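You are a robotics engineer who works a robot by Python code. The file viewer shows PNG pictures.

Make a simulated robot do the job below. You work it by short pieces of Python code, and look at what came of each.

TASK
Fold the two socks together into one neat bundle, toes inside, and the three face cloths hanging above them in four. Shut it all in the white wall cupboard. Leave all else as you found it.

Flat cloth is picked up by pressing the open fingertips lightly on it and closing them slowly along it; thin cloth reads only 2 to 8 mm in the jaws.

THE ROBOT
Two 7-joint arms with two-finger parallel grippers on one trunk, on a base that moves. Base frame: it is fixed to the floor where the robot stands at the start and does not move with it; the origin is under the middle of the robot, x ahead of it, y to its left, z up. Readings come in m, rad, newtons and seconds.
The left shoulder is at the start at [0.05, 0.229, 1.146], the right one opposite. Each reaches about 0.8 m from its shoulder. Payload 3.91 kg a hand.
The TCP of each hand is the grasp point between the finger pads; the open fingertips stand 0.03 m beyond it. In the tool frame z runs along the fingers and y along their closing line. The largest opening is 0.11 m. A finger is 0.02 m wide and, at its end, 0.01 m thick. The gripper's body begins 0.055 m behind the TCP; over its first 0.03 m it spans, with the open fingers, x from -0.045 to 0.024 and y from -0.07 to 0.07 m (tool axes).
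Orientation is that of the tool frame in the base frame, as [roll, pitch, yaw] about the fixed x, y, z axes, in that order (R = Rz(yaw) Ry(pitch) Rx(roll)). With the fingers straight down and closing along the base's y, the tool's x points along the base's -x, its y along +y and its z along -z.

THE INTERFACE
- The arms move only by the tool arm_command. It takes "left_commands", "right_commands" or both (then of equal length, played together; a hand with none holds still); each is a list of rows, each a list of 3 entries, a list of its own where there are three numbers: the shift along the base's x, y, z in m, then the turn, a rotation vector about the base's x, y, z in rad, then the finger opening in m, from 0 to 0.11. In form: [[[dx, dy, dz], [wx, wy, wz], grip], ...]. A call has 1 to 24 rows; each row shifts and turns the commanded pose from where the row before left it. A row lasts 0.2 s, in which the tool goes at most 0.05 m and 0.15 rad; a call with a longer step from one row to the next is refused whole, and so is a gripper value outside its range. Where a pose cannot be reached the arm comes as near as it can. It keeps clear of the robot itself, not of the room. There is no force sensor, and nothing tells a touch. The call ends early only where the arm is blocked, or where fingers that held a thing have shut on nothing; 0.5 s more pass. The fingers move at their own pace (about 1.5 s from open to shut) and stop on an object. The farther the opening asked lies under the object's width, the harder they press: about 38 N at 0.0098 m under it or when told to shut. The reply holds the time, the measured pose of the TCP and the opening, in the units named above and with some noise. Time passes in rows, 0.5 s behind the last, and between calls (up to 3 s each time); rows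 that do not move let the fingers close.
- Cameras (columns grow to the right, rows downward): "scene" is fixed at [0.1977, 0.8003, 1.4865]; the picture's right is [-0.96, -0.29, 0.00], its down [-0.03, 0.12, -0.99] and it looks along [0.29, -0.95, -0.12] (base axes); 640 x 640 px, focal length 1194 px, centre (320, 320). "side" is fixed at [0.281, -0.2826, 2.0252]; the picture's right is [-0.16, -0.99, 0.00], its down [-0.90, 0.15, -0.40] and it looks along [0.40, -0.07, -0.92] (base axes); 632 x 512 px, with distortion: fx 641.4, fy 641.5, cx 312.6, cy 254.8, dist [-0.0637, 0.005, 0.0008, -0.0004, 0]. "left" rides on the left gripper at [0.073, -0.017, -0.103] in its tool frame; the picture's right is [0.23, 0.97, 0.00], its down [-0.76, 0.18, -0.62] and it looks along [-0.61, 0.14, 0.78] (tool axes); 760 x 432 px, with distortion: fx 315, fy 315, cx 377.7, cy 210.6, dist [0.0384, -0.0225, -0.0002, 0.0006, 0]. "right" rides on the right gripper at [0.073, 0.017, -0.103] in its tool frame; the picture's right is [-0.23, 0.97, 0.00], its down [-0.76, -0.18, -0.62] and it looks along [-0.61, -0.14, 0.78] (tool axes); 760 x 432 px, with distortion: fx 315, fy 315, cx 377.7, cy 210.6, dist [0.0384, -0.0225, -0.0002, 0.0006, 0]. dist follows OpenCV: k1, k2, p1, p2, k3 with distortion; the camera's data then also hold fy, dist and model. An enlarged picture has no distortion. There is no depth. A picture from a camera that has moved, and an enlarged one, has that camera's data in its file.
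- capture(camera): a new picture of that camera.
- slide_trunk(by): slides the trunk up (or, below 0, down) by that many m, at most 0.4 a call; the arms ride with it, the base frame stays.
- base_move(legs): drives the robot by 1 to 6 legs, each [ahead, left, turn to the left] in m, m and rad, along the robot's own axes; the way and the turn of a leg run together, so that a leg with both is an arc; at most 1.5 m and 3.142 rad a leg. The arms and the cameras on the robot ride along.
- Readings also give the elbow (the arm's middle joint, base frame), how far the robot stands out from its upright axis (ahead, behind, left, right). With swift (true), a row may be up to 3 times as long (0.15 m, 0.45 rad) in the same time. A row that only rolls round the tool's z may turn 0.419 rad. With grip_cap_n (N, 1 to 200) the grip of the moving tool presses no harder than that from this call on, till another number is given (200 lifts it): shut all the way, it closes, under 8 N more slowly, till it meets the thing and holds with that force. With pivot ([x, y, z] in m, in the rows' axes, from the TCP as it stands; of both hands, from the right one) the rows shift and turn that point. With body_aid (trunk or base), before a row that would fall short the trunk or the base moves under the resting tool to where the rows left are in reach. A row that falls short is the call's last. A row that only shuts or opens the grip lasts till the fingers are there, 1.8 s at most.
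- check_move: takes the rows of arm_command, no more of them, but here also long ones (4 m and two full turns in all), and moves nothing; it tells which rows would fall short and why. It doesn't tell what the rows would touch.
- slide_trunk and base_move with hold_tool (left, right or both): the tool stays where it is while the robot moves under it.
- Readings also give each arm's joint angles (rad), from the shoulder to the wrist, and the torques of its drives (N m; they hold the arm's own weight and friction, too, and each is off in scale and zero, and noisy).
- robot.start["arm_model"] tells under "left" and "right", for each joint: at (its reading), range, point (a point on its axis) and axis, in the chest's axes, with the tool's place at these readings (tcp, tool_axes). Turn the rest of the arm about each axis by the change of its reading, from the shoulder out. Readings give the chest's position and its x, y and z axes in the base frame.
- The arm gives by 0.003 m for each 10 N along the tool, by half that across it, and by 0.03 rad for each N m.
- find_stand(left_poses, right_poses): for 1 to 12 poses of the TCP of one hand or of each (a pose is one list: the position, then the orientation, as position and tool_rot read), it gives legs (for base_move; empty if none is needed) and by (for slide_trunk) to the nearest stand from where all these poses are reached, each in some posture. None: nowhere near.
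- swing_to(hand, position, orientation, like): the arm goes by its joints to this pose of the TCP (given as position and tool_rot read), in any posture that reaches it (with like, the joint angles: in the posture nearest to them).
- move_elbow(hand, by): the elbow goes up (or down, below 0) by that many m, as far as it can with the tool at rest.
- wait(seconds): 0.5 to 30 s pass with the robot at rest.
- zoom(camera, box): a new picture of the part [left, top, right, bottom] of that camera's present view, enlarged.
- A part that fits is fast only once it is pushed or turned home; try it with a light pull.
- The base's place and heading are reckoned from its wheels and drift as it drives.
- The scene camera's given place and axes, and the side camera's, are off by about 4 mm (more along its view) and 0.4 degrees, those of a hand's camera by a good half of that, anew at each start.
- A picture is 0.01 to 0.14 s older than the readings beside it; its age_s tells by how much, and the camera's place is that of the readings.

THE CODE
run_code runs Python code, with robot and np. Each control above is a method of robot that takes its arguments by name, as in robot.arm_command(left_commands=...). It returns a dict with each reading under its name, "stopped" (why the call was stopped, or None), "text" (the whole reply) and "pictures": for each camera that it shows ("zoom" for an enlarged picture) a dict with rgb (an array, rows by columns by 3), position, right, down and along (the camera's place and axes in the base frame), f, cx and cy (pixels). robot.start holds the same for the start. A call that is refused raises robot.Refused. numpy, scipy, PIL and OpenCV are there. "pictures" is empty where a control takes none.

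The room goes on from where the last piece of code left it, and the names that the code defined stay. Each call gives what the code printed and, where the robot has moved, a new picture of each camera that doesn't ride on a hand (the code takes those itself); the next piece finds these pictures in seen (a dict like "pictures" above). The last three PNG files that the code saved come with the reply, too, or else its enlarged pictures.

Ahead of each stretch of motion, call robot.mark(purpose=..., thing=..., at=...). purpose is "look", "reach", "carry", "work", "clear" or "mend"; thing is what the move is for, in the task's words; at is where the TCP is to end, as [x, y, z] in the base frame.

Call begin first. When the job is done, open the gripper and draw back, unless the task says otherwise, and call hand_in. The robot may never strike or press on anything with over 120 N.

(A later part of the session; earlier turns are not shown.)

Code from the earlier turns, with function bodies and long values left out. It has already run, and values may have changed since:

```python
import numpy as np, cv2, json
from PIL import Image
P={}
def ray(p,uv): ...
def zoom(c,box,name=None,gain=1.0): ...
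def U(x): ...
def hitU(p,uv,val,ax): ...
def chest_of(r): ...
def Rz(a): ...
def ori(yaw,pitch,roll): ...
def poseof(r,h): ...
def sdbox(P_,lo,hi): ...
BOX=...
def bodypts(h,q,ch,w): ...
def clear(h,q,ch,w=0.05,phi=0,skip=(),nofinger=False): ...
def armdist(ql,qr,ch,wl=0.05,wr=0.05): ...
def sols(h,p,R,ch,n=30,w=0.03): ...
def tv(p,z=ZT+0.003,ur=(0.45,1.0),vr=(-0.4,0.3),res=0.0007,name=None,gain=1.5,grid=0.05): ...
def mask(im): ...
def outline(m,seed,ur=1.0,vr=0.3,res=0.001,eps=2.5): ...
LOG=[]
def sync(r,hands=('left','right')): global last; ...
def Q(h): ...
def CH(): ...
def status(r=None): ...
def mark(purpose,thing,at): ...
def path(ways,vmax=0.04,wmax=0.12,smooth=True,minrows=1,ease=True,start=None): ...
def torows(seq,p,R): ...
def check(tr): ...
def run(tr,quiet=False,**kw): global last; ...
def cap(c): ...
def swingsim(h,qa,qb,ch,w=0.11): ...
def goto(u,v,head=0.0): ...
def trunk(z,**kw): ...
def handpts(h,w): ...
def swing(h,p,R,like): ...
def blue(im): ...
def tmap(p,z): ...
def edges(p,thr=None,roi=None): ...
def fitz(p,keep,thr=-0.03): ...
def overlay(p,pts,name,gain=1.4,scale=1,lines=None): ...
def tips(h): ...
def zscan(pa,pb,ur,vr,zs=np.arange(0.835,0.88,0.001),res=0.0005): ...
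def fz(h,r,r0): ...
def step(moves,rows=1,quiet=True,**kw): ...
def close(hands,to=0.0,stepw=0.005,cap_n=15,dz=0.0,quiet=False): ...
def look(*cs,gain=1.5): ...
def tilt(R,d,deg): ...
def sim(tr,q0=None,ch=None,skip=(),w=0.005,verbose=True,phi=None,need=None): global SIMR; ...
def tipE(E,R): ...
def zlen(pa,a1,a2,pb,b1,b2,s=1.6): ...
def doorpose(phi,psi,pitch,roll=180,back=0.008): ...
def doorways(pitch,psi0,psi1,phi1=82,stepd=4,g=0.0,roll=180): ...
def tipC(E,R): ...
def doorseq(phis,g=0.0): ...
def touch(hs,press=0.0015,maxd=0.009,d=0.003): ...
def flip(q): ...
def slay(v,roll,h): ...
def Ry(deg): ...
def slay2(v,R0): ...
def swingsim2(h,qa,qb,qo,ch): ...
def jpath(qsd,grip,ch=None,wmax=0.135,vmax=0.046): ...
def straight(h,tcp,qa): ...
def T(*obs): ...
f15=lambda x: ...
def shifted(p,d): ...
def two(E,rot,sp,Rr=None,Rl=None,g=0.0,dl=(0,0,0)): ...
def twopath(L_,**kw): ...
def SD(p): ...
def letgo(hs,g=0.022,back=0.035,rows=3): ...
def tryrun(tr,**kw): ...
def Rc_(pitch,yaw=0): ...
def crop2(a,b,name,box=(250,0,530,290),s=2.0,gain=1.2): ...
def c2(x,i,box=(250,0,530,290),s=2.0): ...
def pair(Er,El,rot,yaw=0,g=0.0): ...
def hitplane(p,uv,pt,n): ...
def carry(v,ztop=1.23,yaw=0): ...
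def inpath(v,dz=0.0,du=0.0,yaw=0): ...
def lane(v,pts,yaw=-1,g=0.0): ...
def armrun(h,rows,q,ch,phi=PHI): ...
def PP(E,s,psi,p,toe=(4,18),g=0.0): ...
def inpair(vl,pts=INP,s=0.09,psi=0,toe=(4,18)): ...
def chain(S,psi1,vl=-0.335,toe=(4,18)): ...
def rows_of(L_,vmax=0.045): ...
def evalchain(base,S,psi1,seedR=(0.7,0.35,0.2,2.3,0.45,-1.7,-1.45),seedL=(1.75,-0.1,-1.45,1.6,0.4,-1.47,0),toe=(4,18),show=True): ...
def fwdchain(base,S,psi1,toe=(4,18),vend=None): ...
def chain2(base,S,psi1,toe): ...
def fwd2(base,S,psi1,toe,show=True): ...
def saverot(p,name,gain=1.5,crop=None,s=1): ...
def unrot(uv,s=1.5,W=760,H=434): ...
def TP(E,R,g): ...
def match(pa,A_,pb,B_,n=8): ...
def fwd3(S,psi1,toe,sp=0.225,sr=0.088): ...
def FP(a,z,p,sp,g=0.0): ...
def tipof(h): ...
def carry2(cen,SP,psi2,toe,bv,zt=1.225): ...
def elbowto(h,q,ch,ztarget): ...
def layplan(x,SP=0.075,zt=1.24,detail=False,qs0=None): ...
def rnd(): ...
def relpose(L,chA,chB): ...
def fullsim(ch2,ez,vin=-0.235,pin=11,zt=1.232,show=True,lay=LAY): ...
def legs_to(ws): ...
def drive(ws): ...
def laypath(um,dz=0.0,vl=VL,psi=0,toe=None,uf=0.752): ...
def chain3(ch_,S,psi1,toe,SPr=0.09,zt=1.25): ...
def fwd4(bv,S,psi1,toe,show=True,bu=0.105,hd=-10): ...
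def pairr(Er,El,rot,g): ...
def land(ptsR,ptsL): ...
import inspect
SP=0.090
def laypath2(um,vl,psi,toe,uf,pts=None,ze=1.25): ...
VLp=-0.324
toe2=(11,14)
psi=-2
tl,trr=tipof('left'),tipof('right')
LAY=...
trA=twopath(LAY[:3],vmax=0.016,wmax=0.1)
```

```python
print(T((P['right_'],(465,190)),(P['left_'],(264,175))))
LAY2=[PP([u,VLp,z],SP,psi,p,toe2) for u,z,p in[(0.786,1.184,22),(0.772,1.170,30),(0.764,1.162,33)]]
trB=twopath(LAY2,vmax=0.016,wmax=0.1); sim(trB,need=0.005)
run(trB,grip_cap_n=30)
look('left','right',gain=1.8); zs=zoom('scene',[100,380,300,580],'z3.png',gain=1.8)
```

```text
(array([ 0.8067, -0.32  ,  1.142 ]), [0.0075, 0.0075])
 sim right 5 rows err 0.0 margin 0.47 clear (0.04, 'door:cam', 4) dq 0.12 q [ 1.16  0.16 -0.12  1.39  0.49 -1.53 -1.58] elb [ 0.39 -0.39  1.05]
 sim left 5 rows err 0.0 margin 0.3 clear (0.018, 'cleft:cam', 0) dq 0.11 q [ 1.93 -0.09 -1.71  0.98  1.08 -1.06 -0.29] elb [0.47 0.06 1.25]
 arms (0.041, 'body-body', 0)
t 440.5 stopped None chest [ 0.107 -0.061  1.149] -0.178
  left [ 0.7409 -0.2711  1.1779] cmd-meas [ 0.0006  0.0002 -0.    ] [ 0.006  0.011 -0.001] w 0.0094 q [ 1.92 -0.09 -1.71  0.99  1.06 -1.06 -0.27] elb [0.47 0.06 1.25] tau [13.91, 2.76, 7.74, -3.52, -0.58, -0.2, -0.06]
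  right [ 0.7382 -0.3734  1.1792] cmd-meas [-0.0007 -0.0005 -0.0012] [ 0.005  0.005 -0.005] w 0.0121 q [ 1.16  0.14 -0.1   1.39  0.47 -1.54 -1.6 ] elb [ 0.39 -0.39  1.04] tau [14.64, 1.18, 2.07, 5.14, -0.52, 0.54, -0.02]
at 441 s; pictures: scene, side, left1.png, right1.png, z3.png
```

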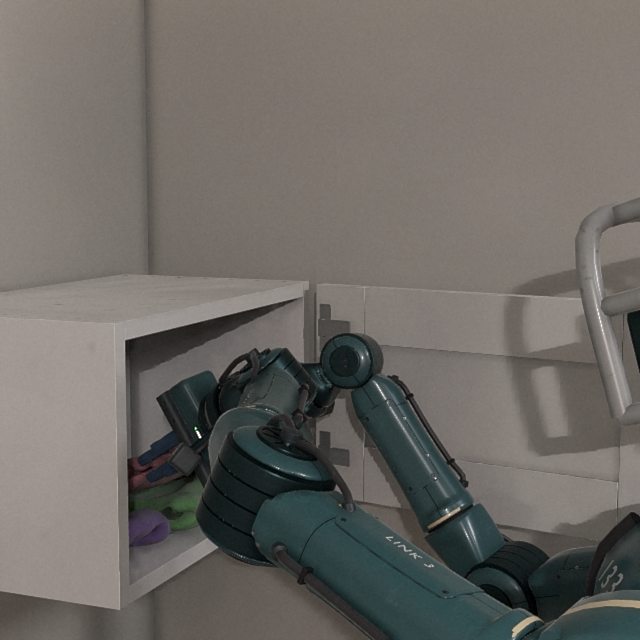

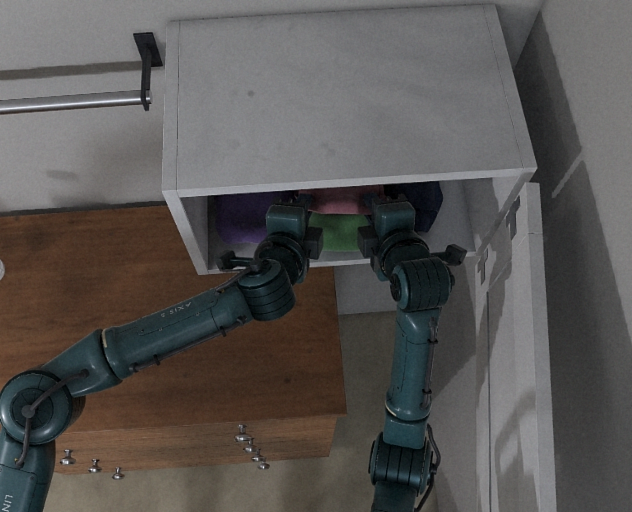

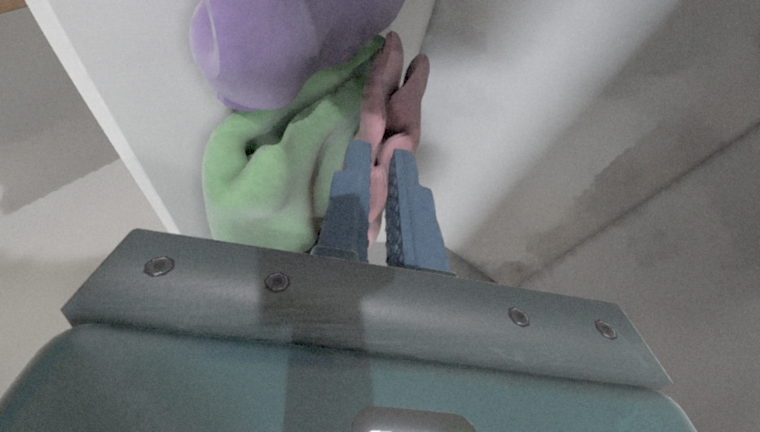

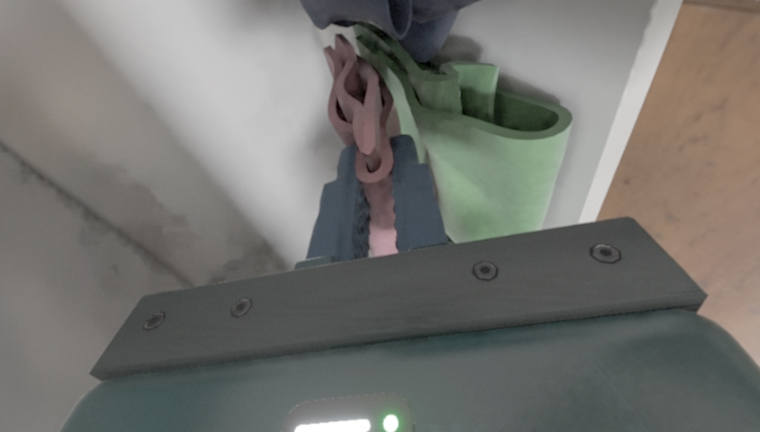

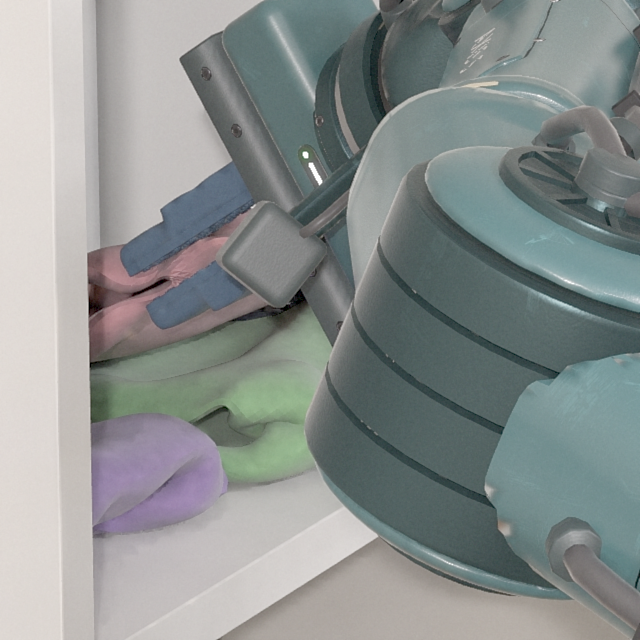

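```python
trR=letgo(['right','left'],g=0.03,back=0.064,rows=4)
for h in trR:
    p1,R,g=trR[h][0]
    trR[h]=trR[h][:2]+[(p1+np.array([-0.064*(i+1)/4,0,[0.002,0.004,0.006,0.009][i]]),R,g) for i in range(4)]
sim(trR,need=0.005)
mark('clear','pink face cloth',trR['right'][-1][0])
run(trR)
look('left','right',gain=1.8); zs=zoom('scene',[100,380,300,580],'z3.png',gain=1.8)
```

```text
sim right 6 rows err 0.0 margin 0.28 clear (0.031, 'door:cam', 5) dq 0.08 q [ 1.1   0.19 -0.07  1.64  0.51 -1.72 -1.51] elb [ 0.38 -0.4   1.03]
 sim left 6 rows err 0.0 margin 0.3 clear (0.027, 'cleft:cam', 0) dq 0.09 q [ 2.   -0.04 -1.68  1.22  1.07 -1.2  -0.14] elb [0.47 0.07 1.28]
 arms (0.041, 'body-body', 0)
t 442.3 stopped None chest [ 0.107 -0.061  1.15 ] -0.178
  left [ 0.683  -0.2707  1.196 ] cmd-meas [ 0.     -0.0004 -0.0005] [ 0.001  0.002 -0.002] w 0.0304 q [ 2.   -0.04 -1.68  1.22  1.07 -1.19 -0.13] elb [0.47 0.07 1.28] tau [12.54, 1.65, 8.64, -3.43, -0.51, 0.23, -0.08]
  right [ 0.6782 -0.3738  1.1949] cmd-meas [ 0.0002 -0.0002 -0.0004] [-0.002  0.    -0.   ] w 0.0301 q [ 1.1   0.19 -0.07  1.65  0.51 -1.72 -1.51] elb [ 0.38 -0.4   1.03] tau [14.55, 0.09, 1.36, 4.3, 0.0, 0.64, -0.05]
at 442 s; pictures: scene, side, left1.png, right1.png, z3.png
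```

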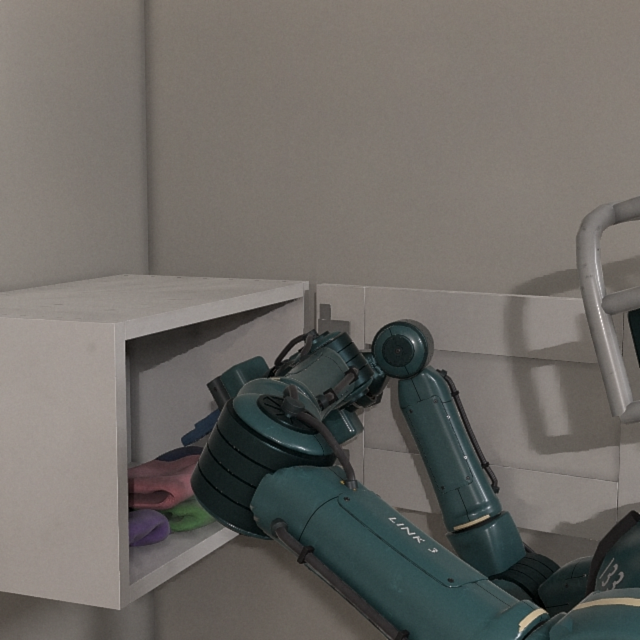

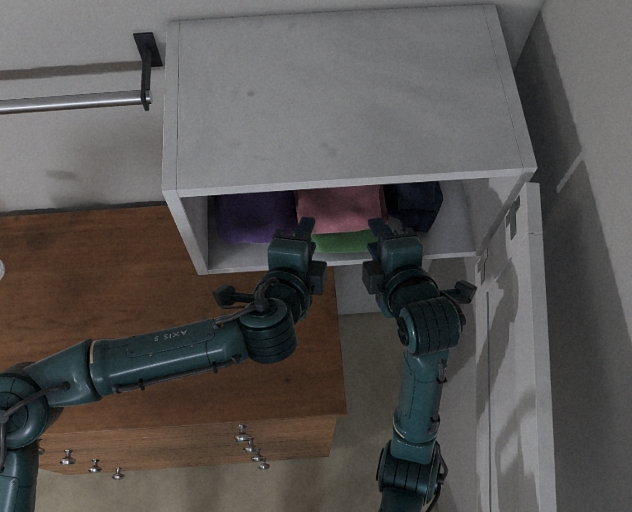

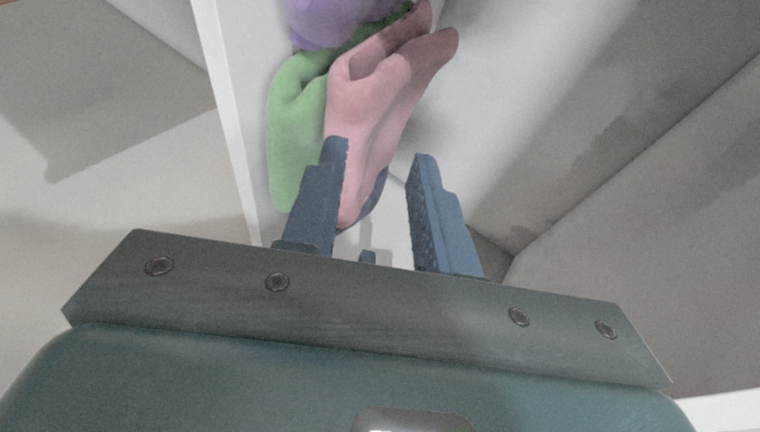

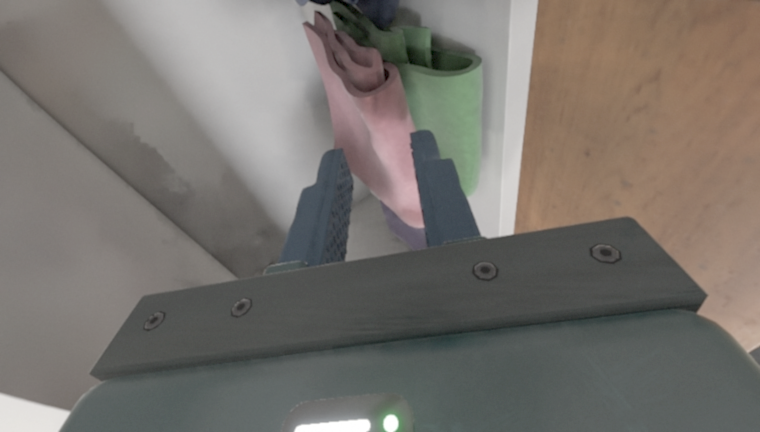

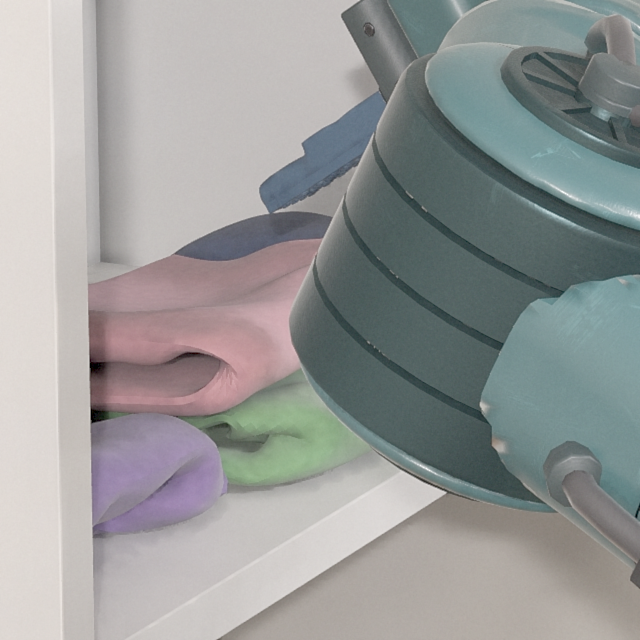

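```python
import os,time,glob
print(list(P.keys()))
print(sorted([(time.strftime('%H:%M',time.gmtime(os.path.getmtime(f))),f) for f in glob.glob('*.png')]))
zoom('side',[200,170,400,270],'z1.png',gain=1.8); zoom('left',[230,0,470,137],'z2.png',gain=1.8); zoom('right',[270,0,510,137],'z3.png',gain=1.8)
```

```text
['scene', 'side', 'left', 'right', 'left1', 'right1', 'r2', 'r3', 'l3', 'r4', 'l4', 'right_', 'left_', 'rs', 'ls', 'lp', 'rp', 'lq', 'rq', 'r_a', 'l_a', 'scene_', 'side_', 'left0', 'right0']
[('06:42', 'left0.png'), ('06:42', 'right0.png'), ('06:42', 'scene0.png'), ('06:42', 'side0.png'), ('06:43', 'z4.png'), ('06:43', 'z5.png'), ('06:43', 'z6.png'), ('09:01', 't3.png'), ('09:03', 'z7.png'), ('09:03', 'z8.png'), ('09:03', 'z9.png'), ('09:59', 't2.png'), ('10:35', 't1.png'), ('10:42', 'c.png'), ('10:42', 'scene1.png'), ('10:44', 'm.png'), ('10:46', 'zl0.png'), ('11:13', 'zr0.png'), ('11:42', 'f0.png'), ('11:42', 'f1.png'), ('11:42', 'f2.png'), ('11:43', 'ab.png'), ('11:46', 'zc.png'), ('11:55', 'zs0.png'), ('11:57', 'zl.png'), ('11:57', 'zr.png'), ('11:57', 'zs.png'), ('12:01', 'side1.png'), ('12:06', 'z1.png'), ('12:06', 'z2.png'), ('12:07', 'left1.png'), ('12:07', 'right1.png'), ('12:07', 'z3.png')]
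at 442 s; pictures: z1.png, z2.png, z3.png
```

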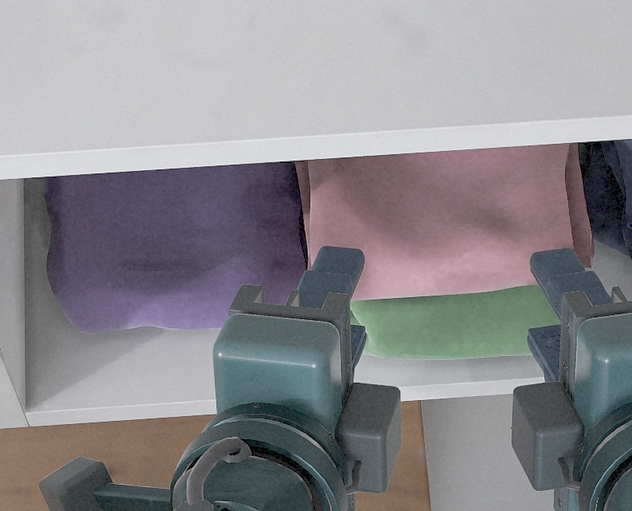

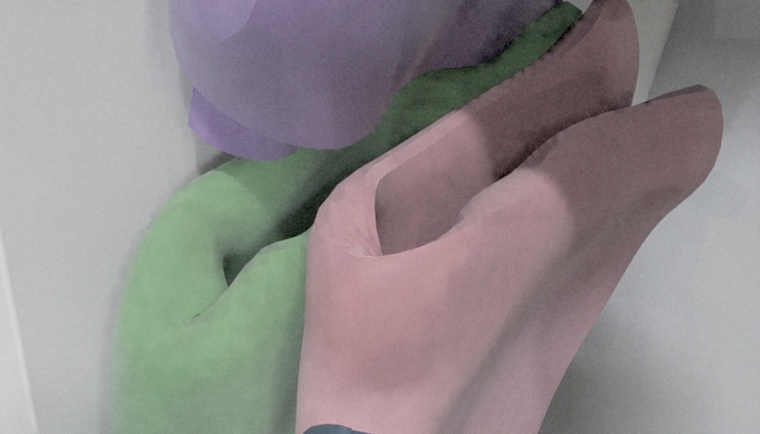

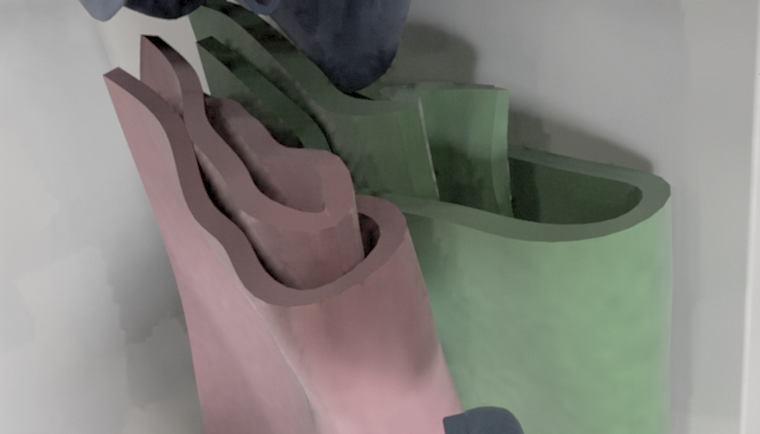

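View /tmp/zc.png

```text
The path /tmp/zc.png does not exist. Please provide a valid path.
```

```python
print(os.getcwd())
ims=[Image.open(f).convert('RGB').resize((570,324)) for f in['zl0.png','zr0.png','c.png','m.png','t1.png','t2.png']]
W=Image.new('RGB',(1140,972))
for i,im in enumerate(ims): W.paste(im,((i%2)*570,(i//2)*324))
W.save('ab.png')
```

```text
/workdir/runs/start0
at 442 s; pictures: ab.png
```

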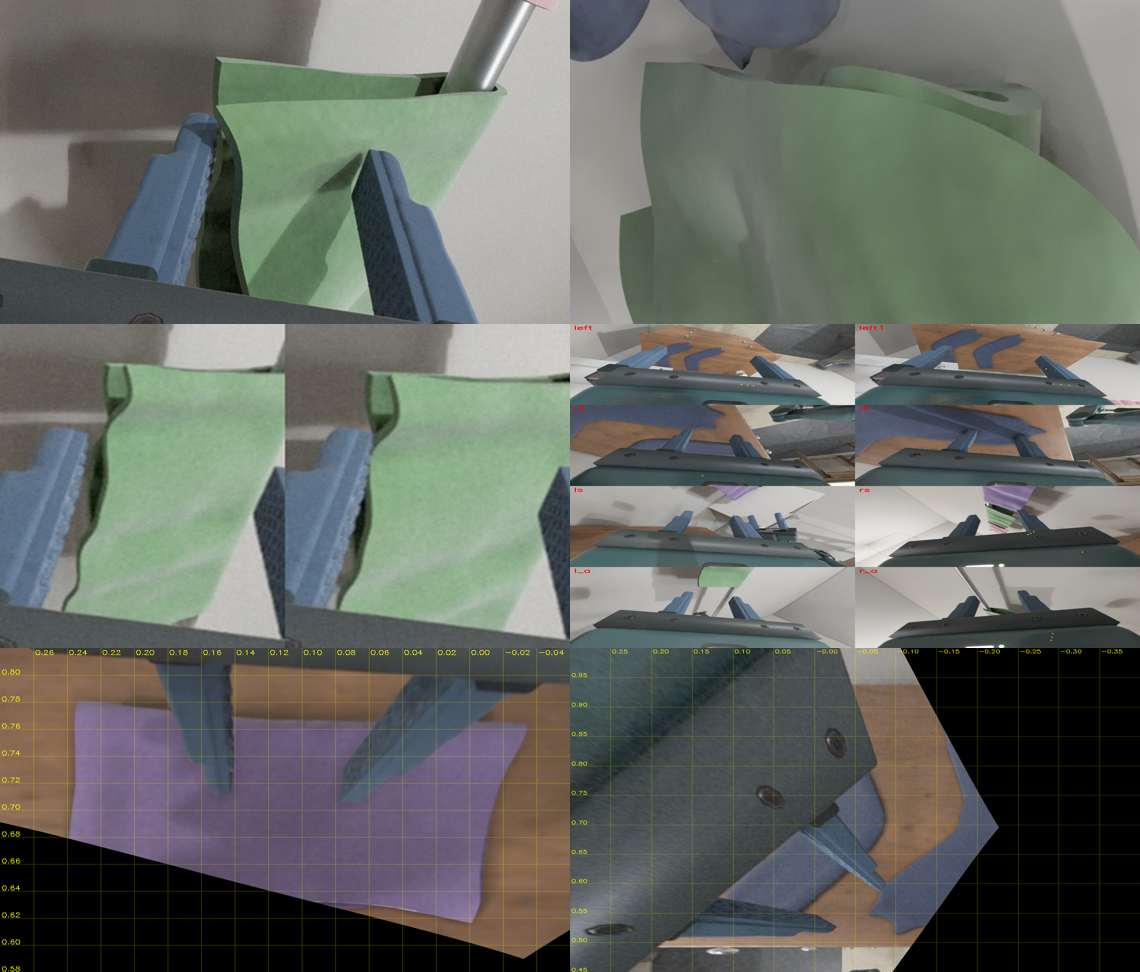

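```python
def desc(r,h):
    p,R=poseof(r,h); E=p+0.03*R[:,2]; z=R[:,2]
    yaw=np.degrees(np.arctan2(z[1],z[0])); pit=np.degrees(-np.arcsin(z[2])); R0=ori(yaw,pit,0); rl=np.degrees(np.arctan2((R0.T@R)[1,0],(R0.T@R)[0,0]))
    return '%s y%4.0f p%3.0f r%5.0f w%.4f'%(E.round(3),yaw,pit,rl,r[h+'_gripper_width'])
for r in LOG:
    if 150<r['time']<375:
        print(r['time'],'L',desc(r,'left'),'| R',desc(r,'right'),chest_of(r)[0].round(2))
print(BOX); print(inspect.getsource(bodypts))
```

```text
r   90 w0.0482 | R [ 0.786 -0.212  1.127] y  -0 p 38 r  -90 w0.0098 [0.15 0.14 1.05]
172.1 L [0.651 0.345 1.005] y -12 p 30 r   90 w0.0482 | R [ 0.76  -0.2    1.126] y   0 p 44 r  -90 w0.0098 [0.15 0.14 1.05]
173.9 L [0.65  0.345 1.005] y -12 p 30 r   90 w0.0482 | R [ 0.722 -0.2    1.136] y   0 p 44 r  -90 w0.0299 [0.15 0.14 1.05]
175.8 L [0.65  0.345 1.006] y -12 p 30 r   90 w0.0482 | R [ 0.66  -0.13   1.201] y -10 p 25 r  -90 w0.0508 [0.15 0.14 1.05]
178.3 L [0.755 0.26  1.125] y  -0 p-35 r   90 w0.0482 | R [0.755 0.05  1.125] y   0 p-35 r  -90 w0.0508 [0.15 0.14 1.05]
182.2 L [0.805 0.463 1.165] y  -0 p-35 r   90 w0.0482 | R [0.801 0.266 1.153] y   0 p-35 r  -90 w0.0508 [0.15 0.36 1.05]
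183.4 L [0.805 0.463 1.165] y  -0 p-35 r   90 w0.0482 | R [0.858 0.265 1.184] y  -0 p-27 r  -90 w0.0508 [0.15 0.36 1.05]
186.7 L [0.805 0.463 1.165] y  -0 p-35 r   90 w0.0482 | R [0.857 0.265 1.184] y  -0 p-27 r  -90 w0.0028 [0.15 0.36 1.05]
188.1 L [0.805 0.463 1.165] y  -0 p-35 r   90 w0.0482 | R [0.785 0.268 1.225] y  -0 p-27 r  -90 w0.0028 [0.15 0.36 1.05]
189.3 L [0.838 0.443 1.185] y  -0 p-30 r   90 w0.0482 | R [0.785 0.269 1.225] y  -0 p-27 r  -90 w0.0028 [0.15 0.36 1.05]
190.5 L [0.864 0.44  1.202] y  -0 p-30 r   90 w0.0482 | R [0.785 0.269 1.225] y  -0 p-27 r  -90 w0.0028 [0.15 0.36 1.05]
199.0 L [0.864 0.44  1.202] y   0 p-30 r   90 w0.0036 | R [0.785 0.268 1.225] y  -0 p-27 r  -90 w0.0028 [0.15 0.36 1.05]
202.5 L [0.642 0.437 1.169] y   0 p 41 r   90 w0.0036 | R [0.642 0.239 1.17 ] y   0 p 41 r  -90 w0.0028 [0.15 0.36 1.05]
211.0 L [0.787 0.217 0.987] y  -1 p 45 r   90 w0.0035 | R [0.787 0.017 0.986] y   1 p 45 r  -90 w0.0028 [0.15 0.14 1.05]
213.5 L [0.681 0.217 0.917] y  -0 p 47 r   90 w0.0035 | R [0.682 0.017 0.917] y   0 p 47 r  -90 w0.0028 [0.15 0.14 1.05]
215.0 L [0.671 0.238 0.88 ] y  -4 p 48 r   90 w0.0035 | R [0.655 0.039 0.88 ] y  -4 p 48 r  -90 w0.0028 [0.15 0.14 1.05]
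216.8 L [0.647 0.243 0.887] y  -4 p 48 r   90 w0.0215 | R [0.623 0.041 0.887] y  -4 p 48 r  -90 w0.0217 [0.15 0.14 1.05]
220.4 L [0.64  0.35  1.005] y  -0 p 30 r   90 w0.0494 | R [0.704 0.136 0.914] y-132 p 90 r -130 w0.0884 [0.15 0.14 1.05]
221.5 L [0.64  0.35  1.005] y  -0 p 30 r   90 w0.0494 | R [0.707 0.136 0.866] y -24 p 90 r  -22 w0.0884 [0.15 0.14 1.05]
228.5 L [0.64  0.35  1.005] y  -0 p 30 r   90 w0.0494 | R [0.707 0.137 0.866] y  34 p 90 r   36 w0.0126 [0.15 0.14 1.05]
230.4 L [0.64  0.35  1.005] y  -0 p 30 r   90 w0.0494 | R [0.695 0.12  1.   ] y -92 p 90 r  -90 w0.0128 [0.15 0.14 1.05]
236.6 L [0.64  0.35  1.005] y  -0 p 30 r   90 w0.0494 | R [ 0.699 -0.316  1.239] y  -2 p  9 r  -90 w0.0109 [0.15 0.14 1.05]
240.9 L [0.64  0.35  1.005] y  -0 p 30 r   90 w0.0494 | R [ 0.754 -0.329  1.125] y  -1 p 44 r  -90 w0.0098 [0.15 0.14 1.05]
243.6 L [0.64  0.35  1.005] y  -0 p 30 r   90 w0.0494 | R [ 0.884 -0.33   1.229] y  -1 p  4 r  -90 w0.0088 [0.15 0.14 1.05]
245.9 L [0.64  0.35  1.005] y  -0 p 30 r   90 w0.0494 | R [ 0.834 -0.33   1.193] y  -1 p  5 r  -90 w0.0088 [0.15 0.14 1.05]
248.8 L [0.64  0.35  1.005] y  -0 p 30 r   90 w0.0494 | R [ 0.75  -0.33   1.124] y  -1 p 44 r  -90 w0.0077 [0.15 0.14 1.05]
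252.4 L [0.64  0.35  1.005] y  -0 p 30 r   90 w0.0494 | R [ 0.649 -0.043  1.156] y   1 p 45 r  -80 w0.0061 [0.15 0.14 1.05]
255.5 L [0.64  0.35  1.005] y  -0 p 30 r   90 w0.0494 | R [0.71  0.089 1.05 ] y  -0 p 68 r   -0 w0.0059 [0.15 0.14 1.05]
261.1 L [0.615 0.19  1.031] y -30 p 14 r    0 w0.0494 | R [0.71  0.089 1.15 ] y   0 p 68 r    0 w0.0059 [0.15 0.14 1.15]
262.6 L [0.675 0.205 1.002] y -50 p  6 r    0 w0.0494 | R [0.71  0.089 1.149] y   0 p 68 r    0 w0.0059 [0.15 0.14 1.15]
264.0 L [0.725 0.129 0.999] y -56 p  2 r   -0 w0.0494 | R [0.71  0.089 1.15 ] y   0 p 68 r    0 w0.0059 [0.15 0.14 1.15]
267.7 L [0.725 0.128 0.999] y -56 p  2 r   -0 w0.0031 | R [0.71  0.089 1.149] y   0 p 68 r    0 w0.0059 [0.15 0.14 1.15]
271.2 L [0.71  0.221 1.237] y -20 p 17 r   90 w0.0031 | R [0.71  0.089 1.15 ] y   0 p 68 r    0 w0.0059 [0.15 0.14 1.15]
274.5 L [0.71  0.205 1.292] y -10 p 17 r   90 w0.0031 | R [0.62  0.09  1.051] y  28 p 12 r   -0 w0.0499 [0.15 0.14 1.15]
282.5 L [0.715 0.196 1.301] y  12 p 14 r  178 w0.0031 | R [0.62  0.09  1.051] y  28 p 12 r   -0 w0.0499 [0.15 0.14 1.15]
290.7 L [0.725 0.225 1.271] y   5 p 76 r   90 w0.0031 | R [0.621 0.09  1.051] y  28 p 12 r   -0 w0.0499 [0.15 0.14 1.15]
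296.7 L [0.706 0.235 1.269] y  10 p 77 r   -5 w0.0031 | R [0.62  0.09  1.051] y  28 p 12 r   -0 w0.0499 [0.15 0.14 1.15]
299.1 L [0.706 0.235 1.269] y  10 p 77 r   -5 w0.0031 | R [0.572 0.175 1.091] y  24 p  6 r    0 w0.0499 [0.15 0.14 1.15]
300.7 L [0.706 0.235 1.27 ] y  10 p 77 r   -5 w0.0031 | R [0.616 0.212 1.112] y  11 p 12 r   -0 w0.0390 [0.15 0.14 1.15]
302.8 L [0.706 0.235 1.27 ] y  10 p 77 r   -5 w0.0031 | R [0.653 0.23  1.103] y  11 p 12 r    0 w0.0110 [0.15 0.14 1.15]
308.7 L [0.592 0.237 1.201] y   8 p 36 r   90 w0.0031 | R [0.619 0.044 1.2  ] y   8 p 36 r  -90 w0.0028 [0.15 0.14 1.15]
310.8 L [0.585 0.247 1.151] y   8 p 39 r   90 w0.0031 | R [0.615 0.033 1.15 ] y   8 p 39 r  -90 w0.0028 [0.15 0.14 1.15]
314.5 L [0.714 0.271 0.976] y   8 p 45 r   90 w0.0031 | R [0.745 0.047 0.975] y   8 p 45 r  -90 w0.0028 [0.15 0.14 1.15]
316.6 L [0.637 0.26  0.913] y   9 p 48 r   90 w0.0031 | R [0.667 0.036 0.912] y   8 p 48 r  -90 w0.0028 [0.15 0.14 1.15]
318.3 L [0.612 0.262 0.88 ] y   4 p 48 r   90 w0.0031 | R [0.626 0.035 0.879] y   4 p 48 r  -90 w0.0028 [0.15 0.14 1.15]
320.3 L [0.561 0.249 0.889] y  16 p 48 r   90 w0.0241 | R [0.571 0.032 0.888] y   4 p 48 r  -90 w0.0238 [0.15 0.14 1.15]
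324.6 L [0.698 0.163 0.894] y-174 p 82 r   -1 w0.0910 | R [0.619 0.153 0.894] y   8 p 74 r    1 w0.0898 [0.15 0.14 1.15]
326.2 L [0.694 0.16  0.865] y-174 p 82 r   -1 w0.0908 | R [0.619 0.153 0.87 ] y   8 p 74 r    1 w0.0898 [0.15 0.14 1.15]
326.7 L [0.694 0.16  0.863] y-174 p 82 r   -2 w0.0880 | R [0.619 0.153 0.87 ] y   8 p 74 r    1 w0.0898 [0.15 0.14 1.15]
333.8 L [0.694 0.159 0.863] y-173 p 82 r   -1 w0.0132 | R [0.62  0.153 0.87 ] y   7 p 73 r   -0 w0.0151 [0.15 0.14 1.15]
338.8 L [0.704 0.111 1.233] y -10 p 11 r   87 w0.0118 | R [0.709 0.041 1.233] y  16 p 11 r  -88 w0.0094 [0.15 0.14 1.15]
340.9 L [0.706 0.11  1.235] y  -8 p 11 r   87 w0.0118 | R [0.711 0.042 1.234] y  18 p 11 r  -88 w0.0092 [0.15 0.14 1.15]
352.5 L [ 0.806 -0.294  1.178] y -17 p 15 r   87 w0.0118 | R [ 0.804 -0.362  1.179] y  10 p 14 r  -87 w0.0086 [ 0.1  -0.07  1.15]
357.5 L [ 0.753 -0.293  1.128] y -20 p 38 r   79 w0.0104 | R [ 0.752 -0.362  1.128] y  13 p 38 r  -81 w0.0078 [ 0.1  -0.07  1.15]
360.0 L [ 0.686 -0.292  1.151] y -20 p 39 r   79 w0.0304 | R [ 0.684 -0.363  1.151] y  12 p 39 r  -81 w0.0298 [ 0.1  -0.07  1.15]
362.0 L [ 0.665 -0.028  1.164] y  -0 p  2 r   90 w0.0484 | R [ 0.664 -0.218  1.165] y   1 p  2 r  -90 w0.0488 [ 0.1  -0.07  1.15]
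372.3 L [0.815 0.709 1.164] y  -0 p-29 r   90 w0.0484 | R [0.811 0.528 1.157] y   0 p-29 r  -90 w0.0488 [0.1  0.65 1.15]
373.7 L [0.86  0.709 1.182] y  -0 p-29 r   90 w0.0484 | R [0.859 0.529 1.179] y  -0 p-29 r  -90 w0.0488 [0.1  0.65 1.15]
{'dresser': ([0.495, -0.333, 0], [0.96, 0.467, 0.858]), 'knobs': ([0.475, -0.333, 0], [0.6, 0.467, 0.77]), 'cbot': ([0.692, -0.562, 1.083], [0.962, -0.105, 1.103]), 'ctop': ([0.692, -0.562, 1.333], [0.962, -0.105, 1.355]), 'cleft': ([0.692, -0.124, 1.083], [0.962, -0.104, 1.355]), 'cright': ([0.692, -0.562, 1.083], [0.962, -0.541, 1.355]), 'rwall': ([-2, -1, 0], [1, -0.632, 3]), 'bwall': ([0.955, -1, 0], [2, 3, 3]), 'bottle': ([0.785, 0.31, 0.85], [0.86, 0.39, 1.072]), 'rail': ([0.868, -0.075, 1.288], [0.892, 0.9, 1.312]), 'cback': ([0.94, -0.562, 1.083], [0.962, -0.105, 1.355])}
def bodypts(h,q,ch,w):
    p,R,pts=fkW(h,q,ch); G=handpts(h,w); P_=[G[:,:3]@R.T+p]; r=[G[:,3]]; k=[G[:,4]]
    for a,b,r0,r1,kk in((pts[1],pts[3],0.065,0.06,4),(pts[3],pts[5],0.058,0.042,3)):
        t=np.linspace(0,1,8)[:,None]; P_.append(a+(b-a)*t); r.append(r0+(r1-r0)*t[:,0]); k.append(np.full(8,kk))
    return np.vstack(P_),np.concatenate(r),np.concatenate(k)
at 442 s; pictures: none, as the robot has not moved
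```

```python
look('left','right',gain=1.8); Lo,Ro=P['left_'],P['right_']
sp_=SD(seen['side'])
for uv in((226,243),(250,242),(270,242),(216,228),(296,238)): print(uv,hitU(sp_,uv,1.12,2).round(3))
print('edge side',hitU(sp_,(210,268),1.103,2).round(3),hitU(sp_,(470,252),1.103,2).round(3))
print('edge L',[hitU(Lo,uv,1.103,2).round(3) for uv in((212,0),(262,240))],' R',[hitU(Ro,uv,1.103,2).round(3) for uv in((511,5),(500,232))])
def AP(Ar,Al,p,w,yaws=(13,-8)):
    """pose pair from the upper pads' tip edges"""
    out=[]
    for A,y,rl in((Ar,yaws[0],-90),(Al,yaws[1],90)):
        R=ori(0,p,rl)@Ry(-abs(y)); n=R[:,1]*np.sign(R[2,1]); out.append(TP(np.array(A)-n*w/2,R,w))
    return tuple(out)
vr,vl_=-0.231,-0.159
def AU(u,z,p,w): return AP([u,vr,z],[u,vl_,z],p,w)
seq=[AU(0.675,1.17,26,0.085),AU(0.70,1.143,22,0.105),AU(0.768,1.14,22,0.105),AU(0.768,1.112,22,0.105),AU(0.697,1.112,22,0.105),AU(0.694,1.12,22,0.013)]
trP=twopath(seq,vmax=0.03,wmax=0.1); qP=sim(trP)
for x in seq: print([ (y[0].round(3)) for y in x])
```

```text
(226, 243) [ 0.726 -0.153  1.12 ]
(250, 242) [ 0.725 -0.191  1.12 ]
(270, 242) [ 0.722 -0.222  1.12 ]
(216, 228) [ 0.753 -0.138  1.12 ]
(296, 238) [ 0.726 -0.263  1.12 ]
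edge side [ 0.693 -0.126  1.103] [ 0.689 -0.535  1.103]
edge L [array([ 0.687, -0.237,  1.103]), array([ 0.689, -0.425,  1.103])]  R [array([ 0.693, -0.407,  1.103]), array([ 0.692, -0.247,  1.103])]
 sim right 15 rows err 0.0 margin 0.23 clear (0.016, 'cbot:body', 9) dq 0.18 q [ 0.79  0.07 -0.32  1.93  0.32 -1.43 -1.35] elb [ 0.34 -0.35  0.94]
 sim left 15 rows err 0.0 margin 0.43 clear (-0.001, 'cleft:body', 9) dq 0.21 q [ 1.99  0.25 -1.88  1.8   0.71 -1.38  0.27] elb [0.48 0.16 1.27]
 arms (0.016, 'body-body', 5)
[array([ 0.63 , -0.238,  1.145]), array([ 0.63 , -0.155,  1.145])]
[array([ 0.653, -0.238,  1.105]), array([ 0.653, -0.155,  1.105])]
[array([ 0.721, -0.238,  1.102]), array([ 0.721, -0.155,  1.102])]
[array([ 0.721, -0.238,  1.074]), array([ 0.721, -0.155,  1.074])]
[array([ 0.65 , -0.238,  1.074]), array([ 0.65 , -0.155,  1.074])]
[array([ 0.664, -0.238,  1.125]), array([ 0.664, -0.155,  1.125])]
at 442 s; pictures: left1.png, right1.png
```

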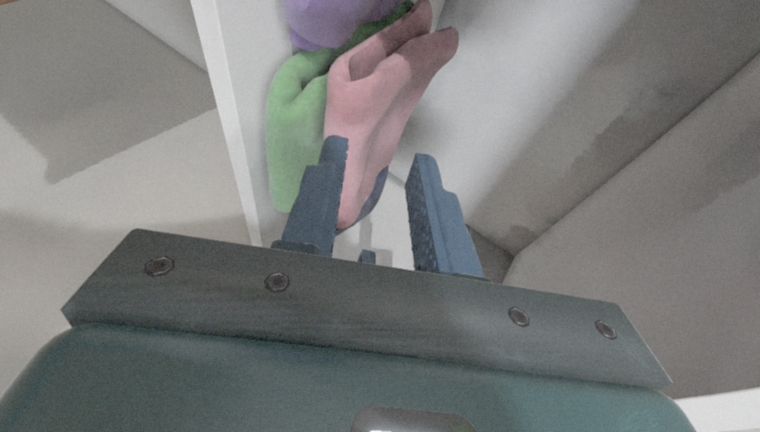

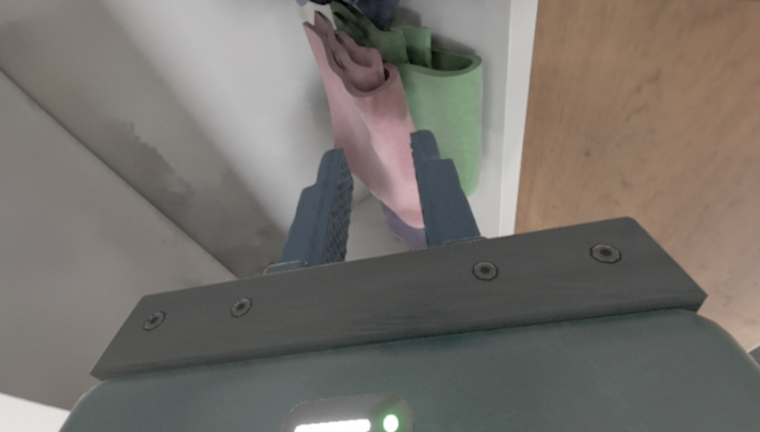

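```python
vr,vl_=-0.233,-0.160
seq0=[AP([0.688,-0.345,1.183],[0.688,-0.258,1.183],28,0.04,(11,-14)),AP([0.684,-0.27,1.16],[0.684,-0.192,1.16],20,0.075,(13,-10)),AU(0.692,1.145,16,0.095)]
seq1=[AU(0.765,1.142,16,0.095),AU(0.765,1.112,16,0.095),AU(0.697,1.112,16,0.095),AU(0.694,1.12,16,0.013)]
tr0=twopath(seq0,vmax=0.035,wmax=0.11); qP=sim(tr0,need=0.01)
sim(rows_of([seq0[-1]]+seq1,vmax=0.02),q0=qP)
mark('mend','purple face cloth',seq0[-1][1][0])
run(tr0)
look('left','right',gain=1.8); La,Ra=P['left_'],P['right_']
```

```text
sim right 6 rows err 0.0 margin 0.29 clear (0.037, 'door:cam', 0) dq 0.13 q [ 0.63  0.04 -0.28  2.02  0.25 -1.3  -1.44] elb [ 0.31 -0.34  0.91]
 sim left 6 rows err 0.0 margin 0.39 clear (0.067, 'ctop:body', 0) dq 0.17 q [ 1.99  0.21 -1.97  1.87  0.58 -1.44  0.41] elb [0.48 0.15 1.27]
 arms (0.017, 'body-body', 5)
 sim right 12 rows err 0.0 margin 0.41 clear (0.011, 'cbot:body', 5) dq 0.13 q [ 0.7   0.04 -0.29  1.97  0.27 -1.31 -1.42] elb [ 0.33 -0.34  0.93]
 sim left 12 rows err 0.0 margin 0.54 clear (0.002, 'cleft:body', 4) dq 0.1 q [ 1.99  0.23 -1.94  1.83  0.58 -1.41  0.35] elb [0.48 0.16 1.27]
 arms (0.017, 'body-body', 0)
t 443.9 stopped None chest [ 0.107 -0.062  1.15 ] -0.178
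  left [ 0.6501 -0.156   1.1078] cmd-meas [ 0.0003  0.0002 -0.0003] [0.002 0.006 0.001] w 0.0947 q [ 1.99  0.21 -1.97  1.87  0.57 -1.45  0.41] elb [0.48 0.15 1.27] tau [11.42, 1.04, 8.96, -3.09, -0.71, -0.21, -0.03]
  right [ 0.6503 -0.2393  1.1079] cmd-meas [ 0.0005 -0.0004 -0.0005] [-0.003 -0.     0.001] w 0.0955 q [ 0.63  0.01 -0.27  2.02  0.24 -1.31 -1.46] elb [ 0.31 -0.33  0.91] tau [10.94, -1.5, 1.02, 5.93, -0.09, 0.68, 0.03]
at 444 s; pictures: scene, side, left1.png, right1.png
```

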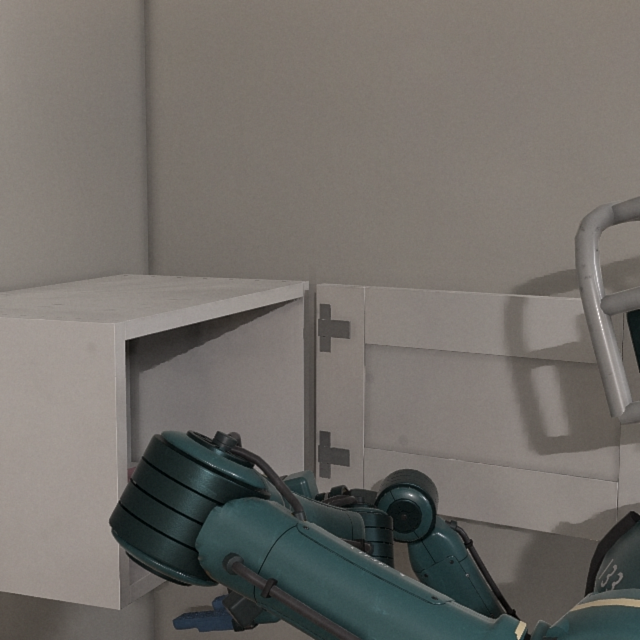

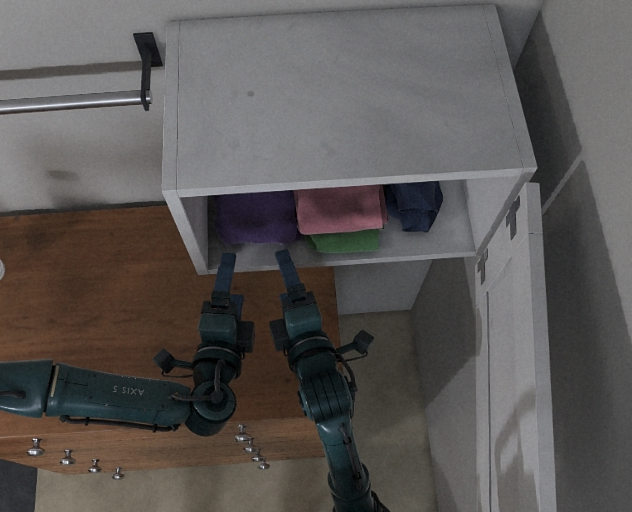

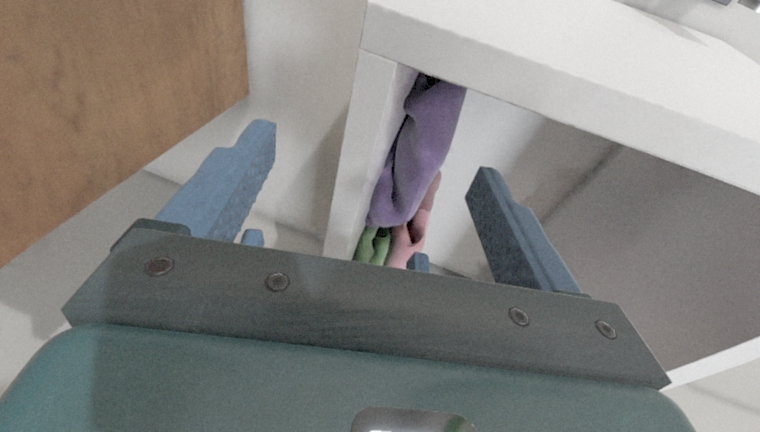

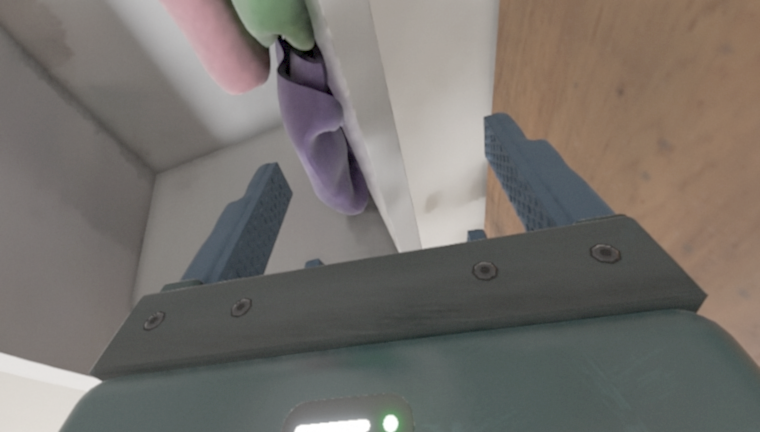

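```python
zr=zoom('right',[220,10,420,230],'z2.png',gain=1.7); zl=zoom('left',[320,50,520,270],'z1.png',gain=1.7)
print(zr['rgb'].shape,zl['rgb'].shape)
def rot90save(p,name,k,gain=1.7):
    im=(255*(p['rgb']/255.)**(1/gain)).astype(np.uint8); Image.fromarray(np.rot90(im,k)).save(name)
zr=zoom('right',[150,10,530,226]); zl=zoom('left',[230,50,610,266]); 
zr2=zoom('right',[220,20,430,140]); zr3=zoom('right',[230,110,440,230]); zl2=zoom('left',[310,60,520,180]); zl3=zoom('left',[310,150,520,270])
def g_(p,gain=1.7): return (255*(p['rgb']/255.)**(1/gain)).astype(np.uint8)
Image.fromarray(np.hstack([np.rot90(g_(zr3),-1),np.rot90(g_(zr2),-1)])).save('z2.png')
Image.fromarray(np.hstack([np.rot90(g_(zl2),1),np.rot90(g_(zl3),1)])).save('z1.png')
```

```text
(434, 760, 3) (434, 760, 3)
at 444 s; pictures: z2.png, z1.png
```

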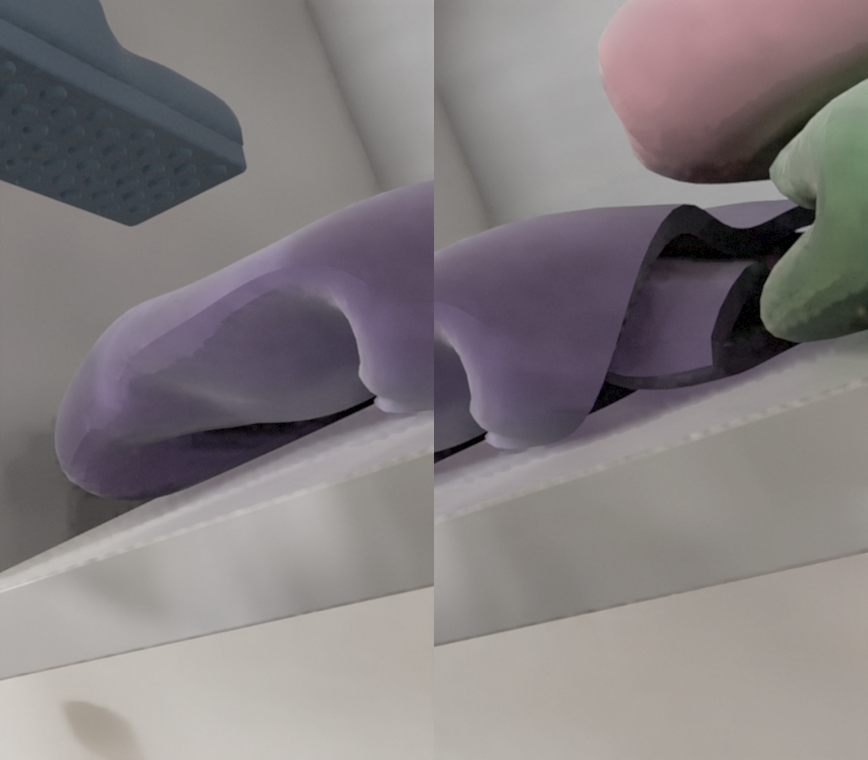

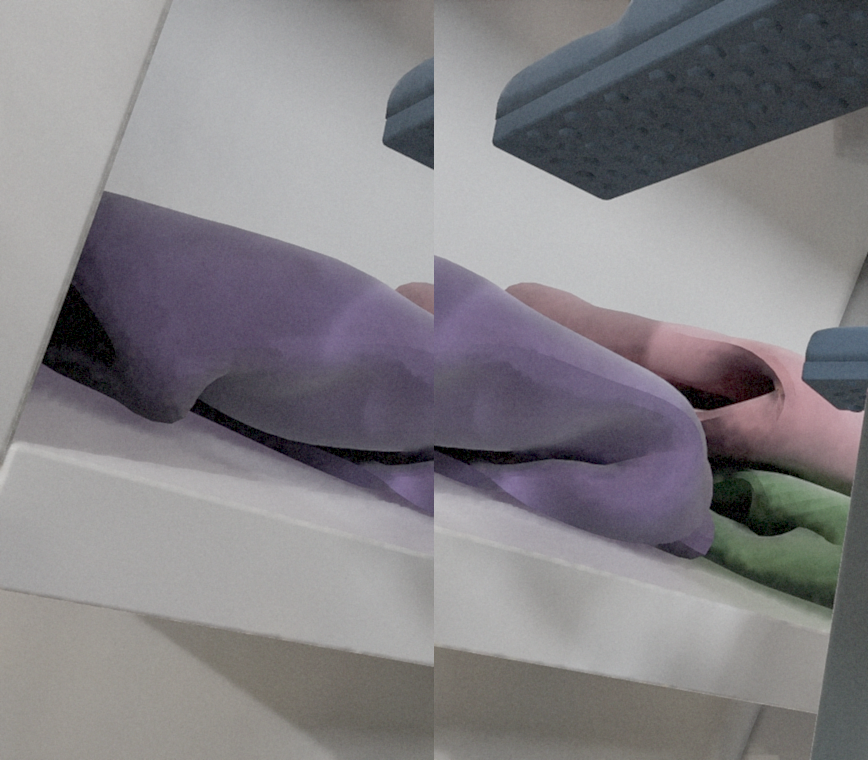

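```python
def planeof(p,a,b):
    A0=hitU(p,a,0.8,0); A1=hitU(p,a,0.9,0); B1=hitU(p,b,0.9,0); n=np.cross(A1-A0,B1-A0); n/=np.linalg.norm(n); return n,n@A0
def planeof(p,a,b):
    o,v1=ray(p,a); _,v2=ray(p,b); o=U(o); n=np.cross(U(v1),U(v2)); n/=np.linalg.norm(n); return n,n@o
def edge(p1,a1,b1,p2,a2,b2,v):
    n1,d1=planeof(p1,a1,b1); n2,d2=planeof(p2,a2,b2); return np.linalg.solve(np.array([n1,n2,[0,1,0]]),[d1,d2,v]).round(4)
for v in(-0.16,-0.23,-0.3): print(edge(Lo,(212,0),(262,240),La,(398,62),(352,258),v),edge(Ro,(511,5),(500,232),Ra,(310,10),(396,248),v))
print('wall corner',hitU(La,(398,62),0.691,0).round(4),hitU(La,(700,172),0.691,0).round(4))
print('purple top L',[hitU(La,uv,u,0).round(3) for uv,u in(((465,90),0.76),((440,168),0.745))],'R',[hitU(Ra,uv,u,0).round(3) for uv,u in(((279,80),0.74),((290,135),0.74))])
```

```text
[ 0.6902 -0.16    1.0961] [ 0.6893 -0.16    1.1051]
[ 0.6893 -0.23    1.0987] [ 0.6897 -0.23    1.1053]
[ 0.6883 -0.3     1.1013] [ 0.6902 -0.3     1.1055]
wall corner [ 0.691  -0.1195  1.0945] [ 0.691  -0.1196  1.2209]
purple top L [array([ 0.76 , -0.147,  1.129]), array([ 0.745, -0.197,  1.134])] R [array([ 0.74 , -0.257,  1.13 ]), array([ 0.74 , -0.224,  1.14 ])]
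at 444 s; pictures: none, as the robot has not moved
```

```python
vr,vl_=-0.235,-0.162
def AU2(u,zr_,zl_,p,w): return AP([u,vr,zr_],[u,vl_,zl_],p,w)
tr1=twopath([AU2(0.735,1.149,1.143,16,0.095),AU2(0.763,1.143,1.137,16,0.095),AU2(0.763,1.121,1.112,16,0.095)],vmax=0.022,wmax=0.1); sim(tr1)
mark('mend','purple face cloth',tr1['left'][-1][0])
run(tr1)
look('left','right',gain=1.7)
```

```text
sim right 6 rows err 0.0 margin 0.39 clear (0.017, 'cbot:body', 5) dq 0.09 q [ 0.71  0.   -0.28  1.72  0.27 -1.09 -1.51] elb [ 0.33 -0.33  0.93]
 sim left 6 rows err 0.0 margin 0.54 clear (0.005, 'cleft:body', 4) dq 0.07 q [ 1.88  0.2  -2.02  1.63  0.48 -1.25  0.36] elb [0.5  0.15 1.23]
 arms (0.017, 'body-body', 0)
t 445.6 stopped None chest [ 0.107 -0.061  1.149] -0.178
  left [ 0.7212 -0.1576  1.0753] cmd-meas [ 0.0002 -0.0002 -0.0008] [0.004 0.006 0.   ] w 0.0948 q [ 1.89  0.19 -2.04  1.63  0.48 -1.24  0.39] elb [0.49 0.14 1.24] tau [12.32, 0.96, 8.63, -2.39, -0.52, -0.2, -0.04]
  right [ 0.7219 -0.2413  1.0836] cmd-meas [-0.0001 -0.0005 -0.0002] [-0.001  0.    -0.002] w 0.0956 q [ 0.71 -0.01 -0.27  1.72  0.27 -1.1  -1.52] elb [ 0.33 -0.33  0.93] tau [11.98, -1.17, 1.26, 6.25, -0.12, 0.5, 0.01]
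at 446 s; pictures: scene, side, left1.png, right1.png
```

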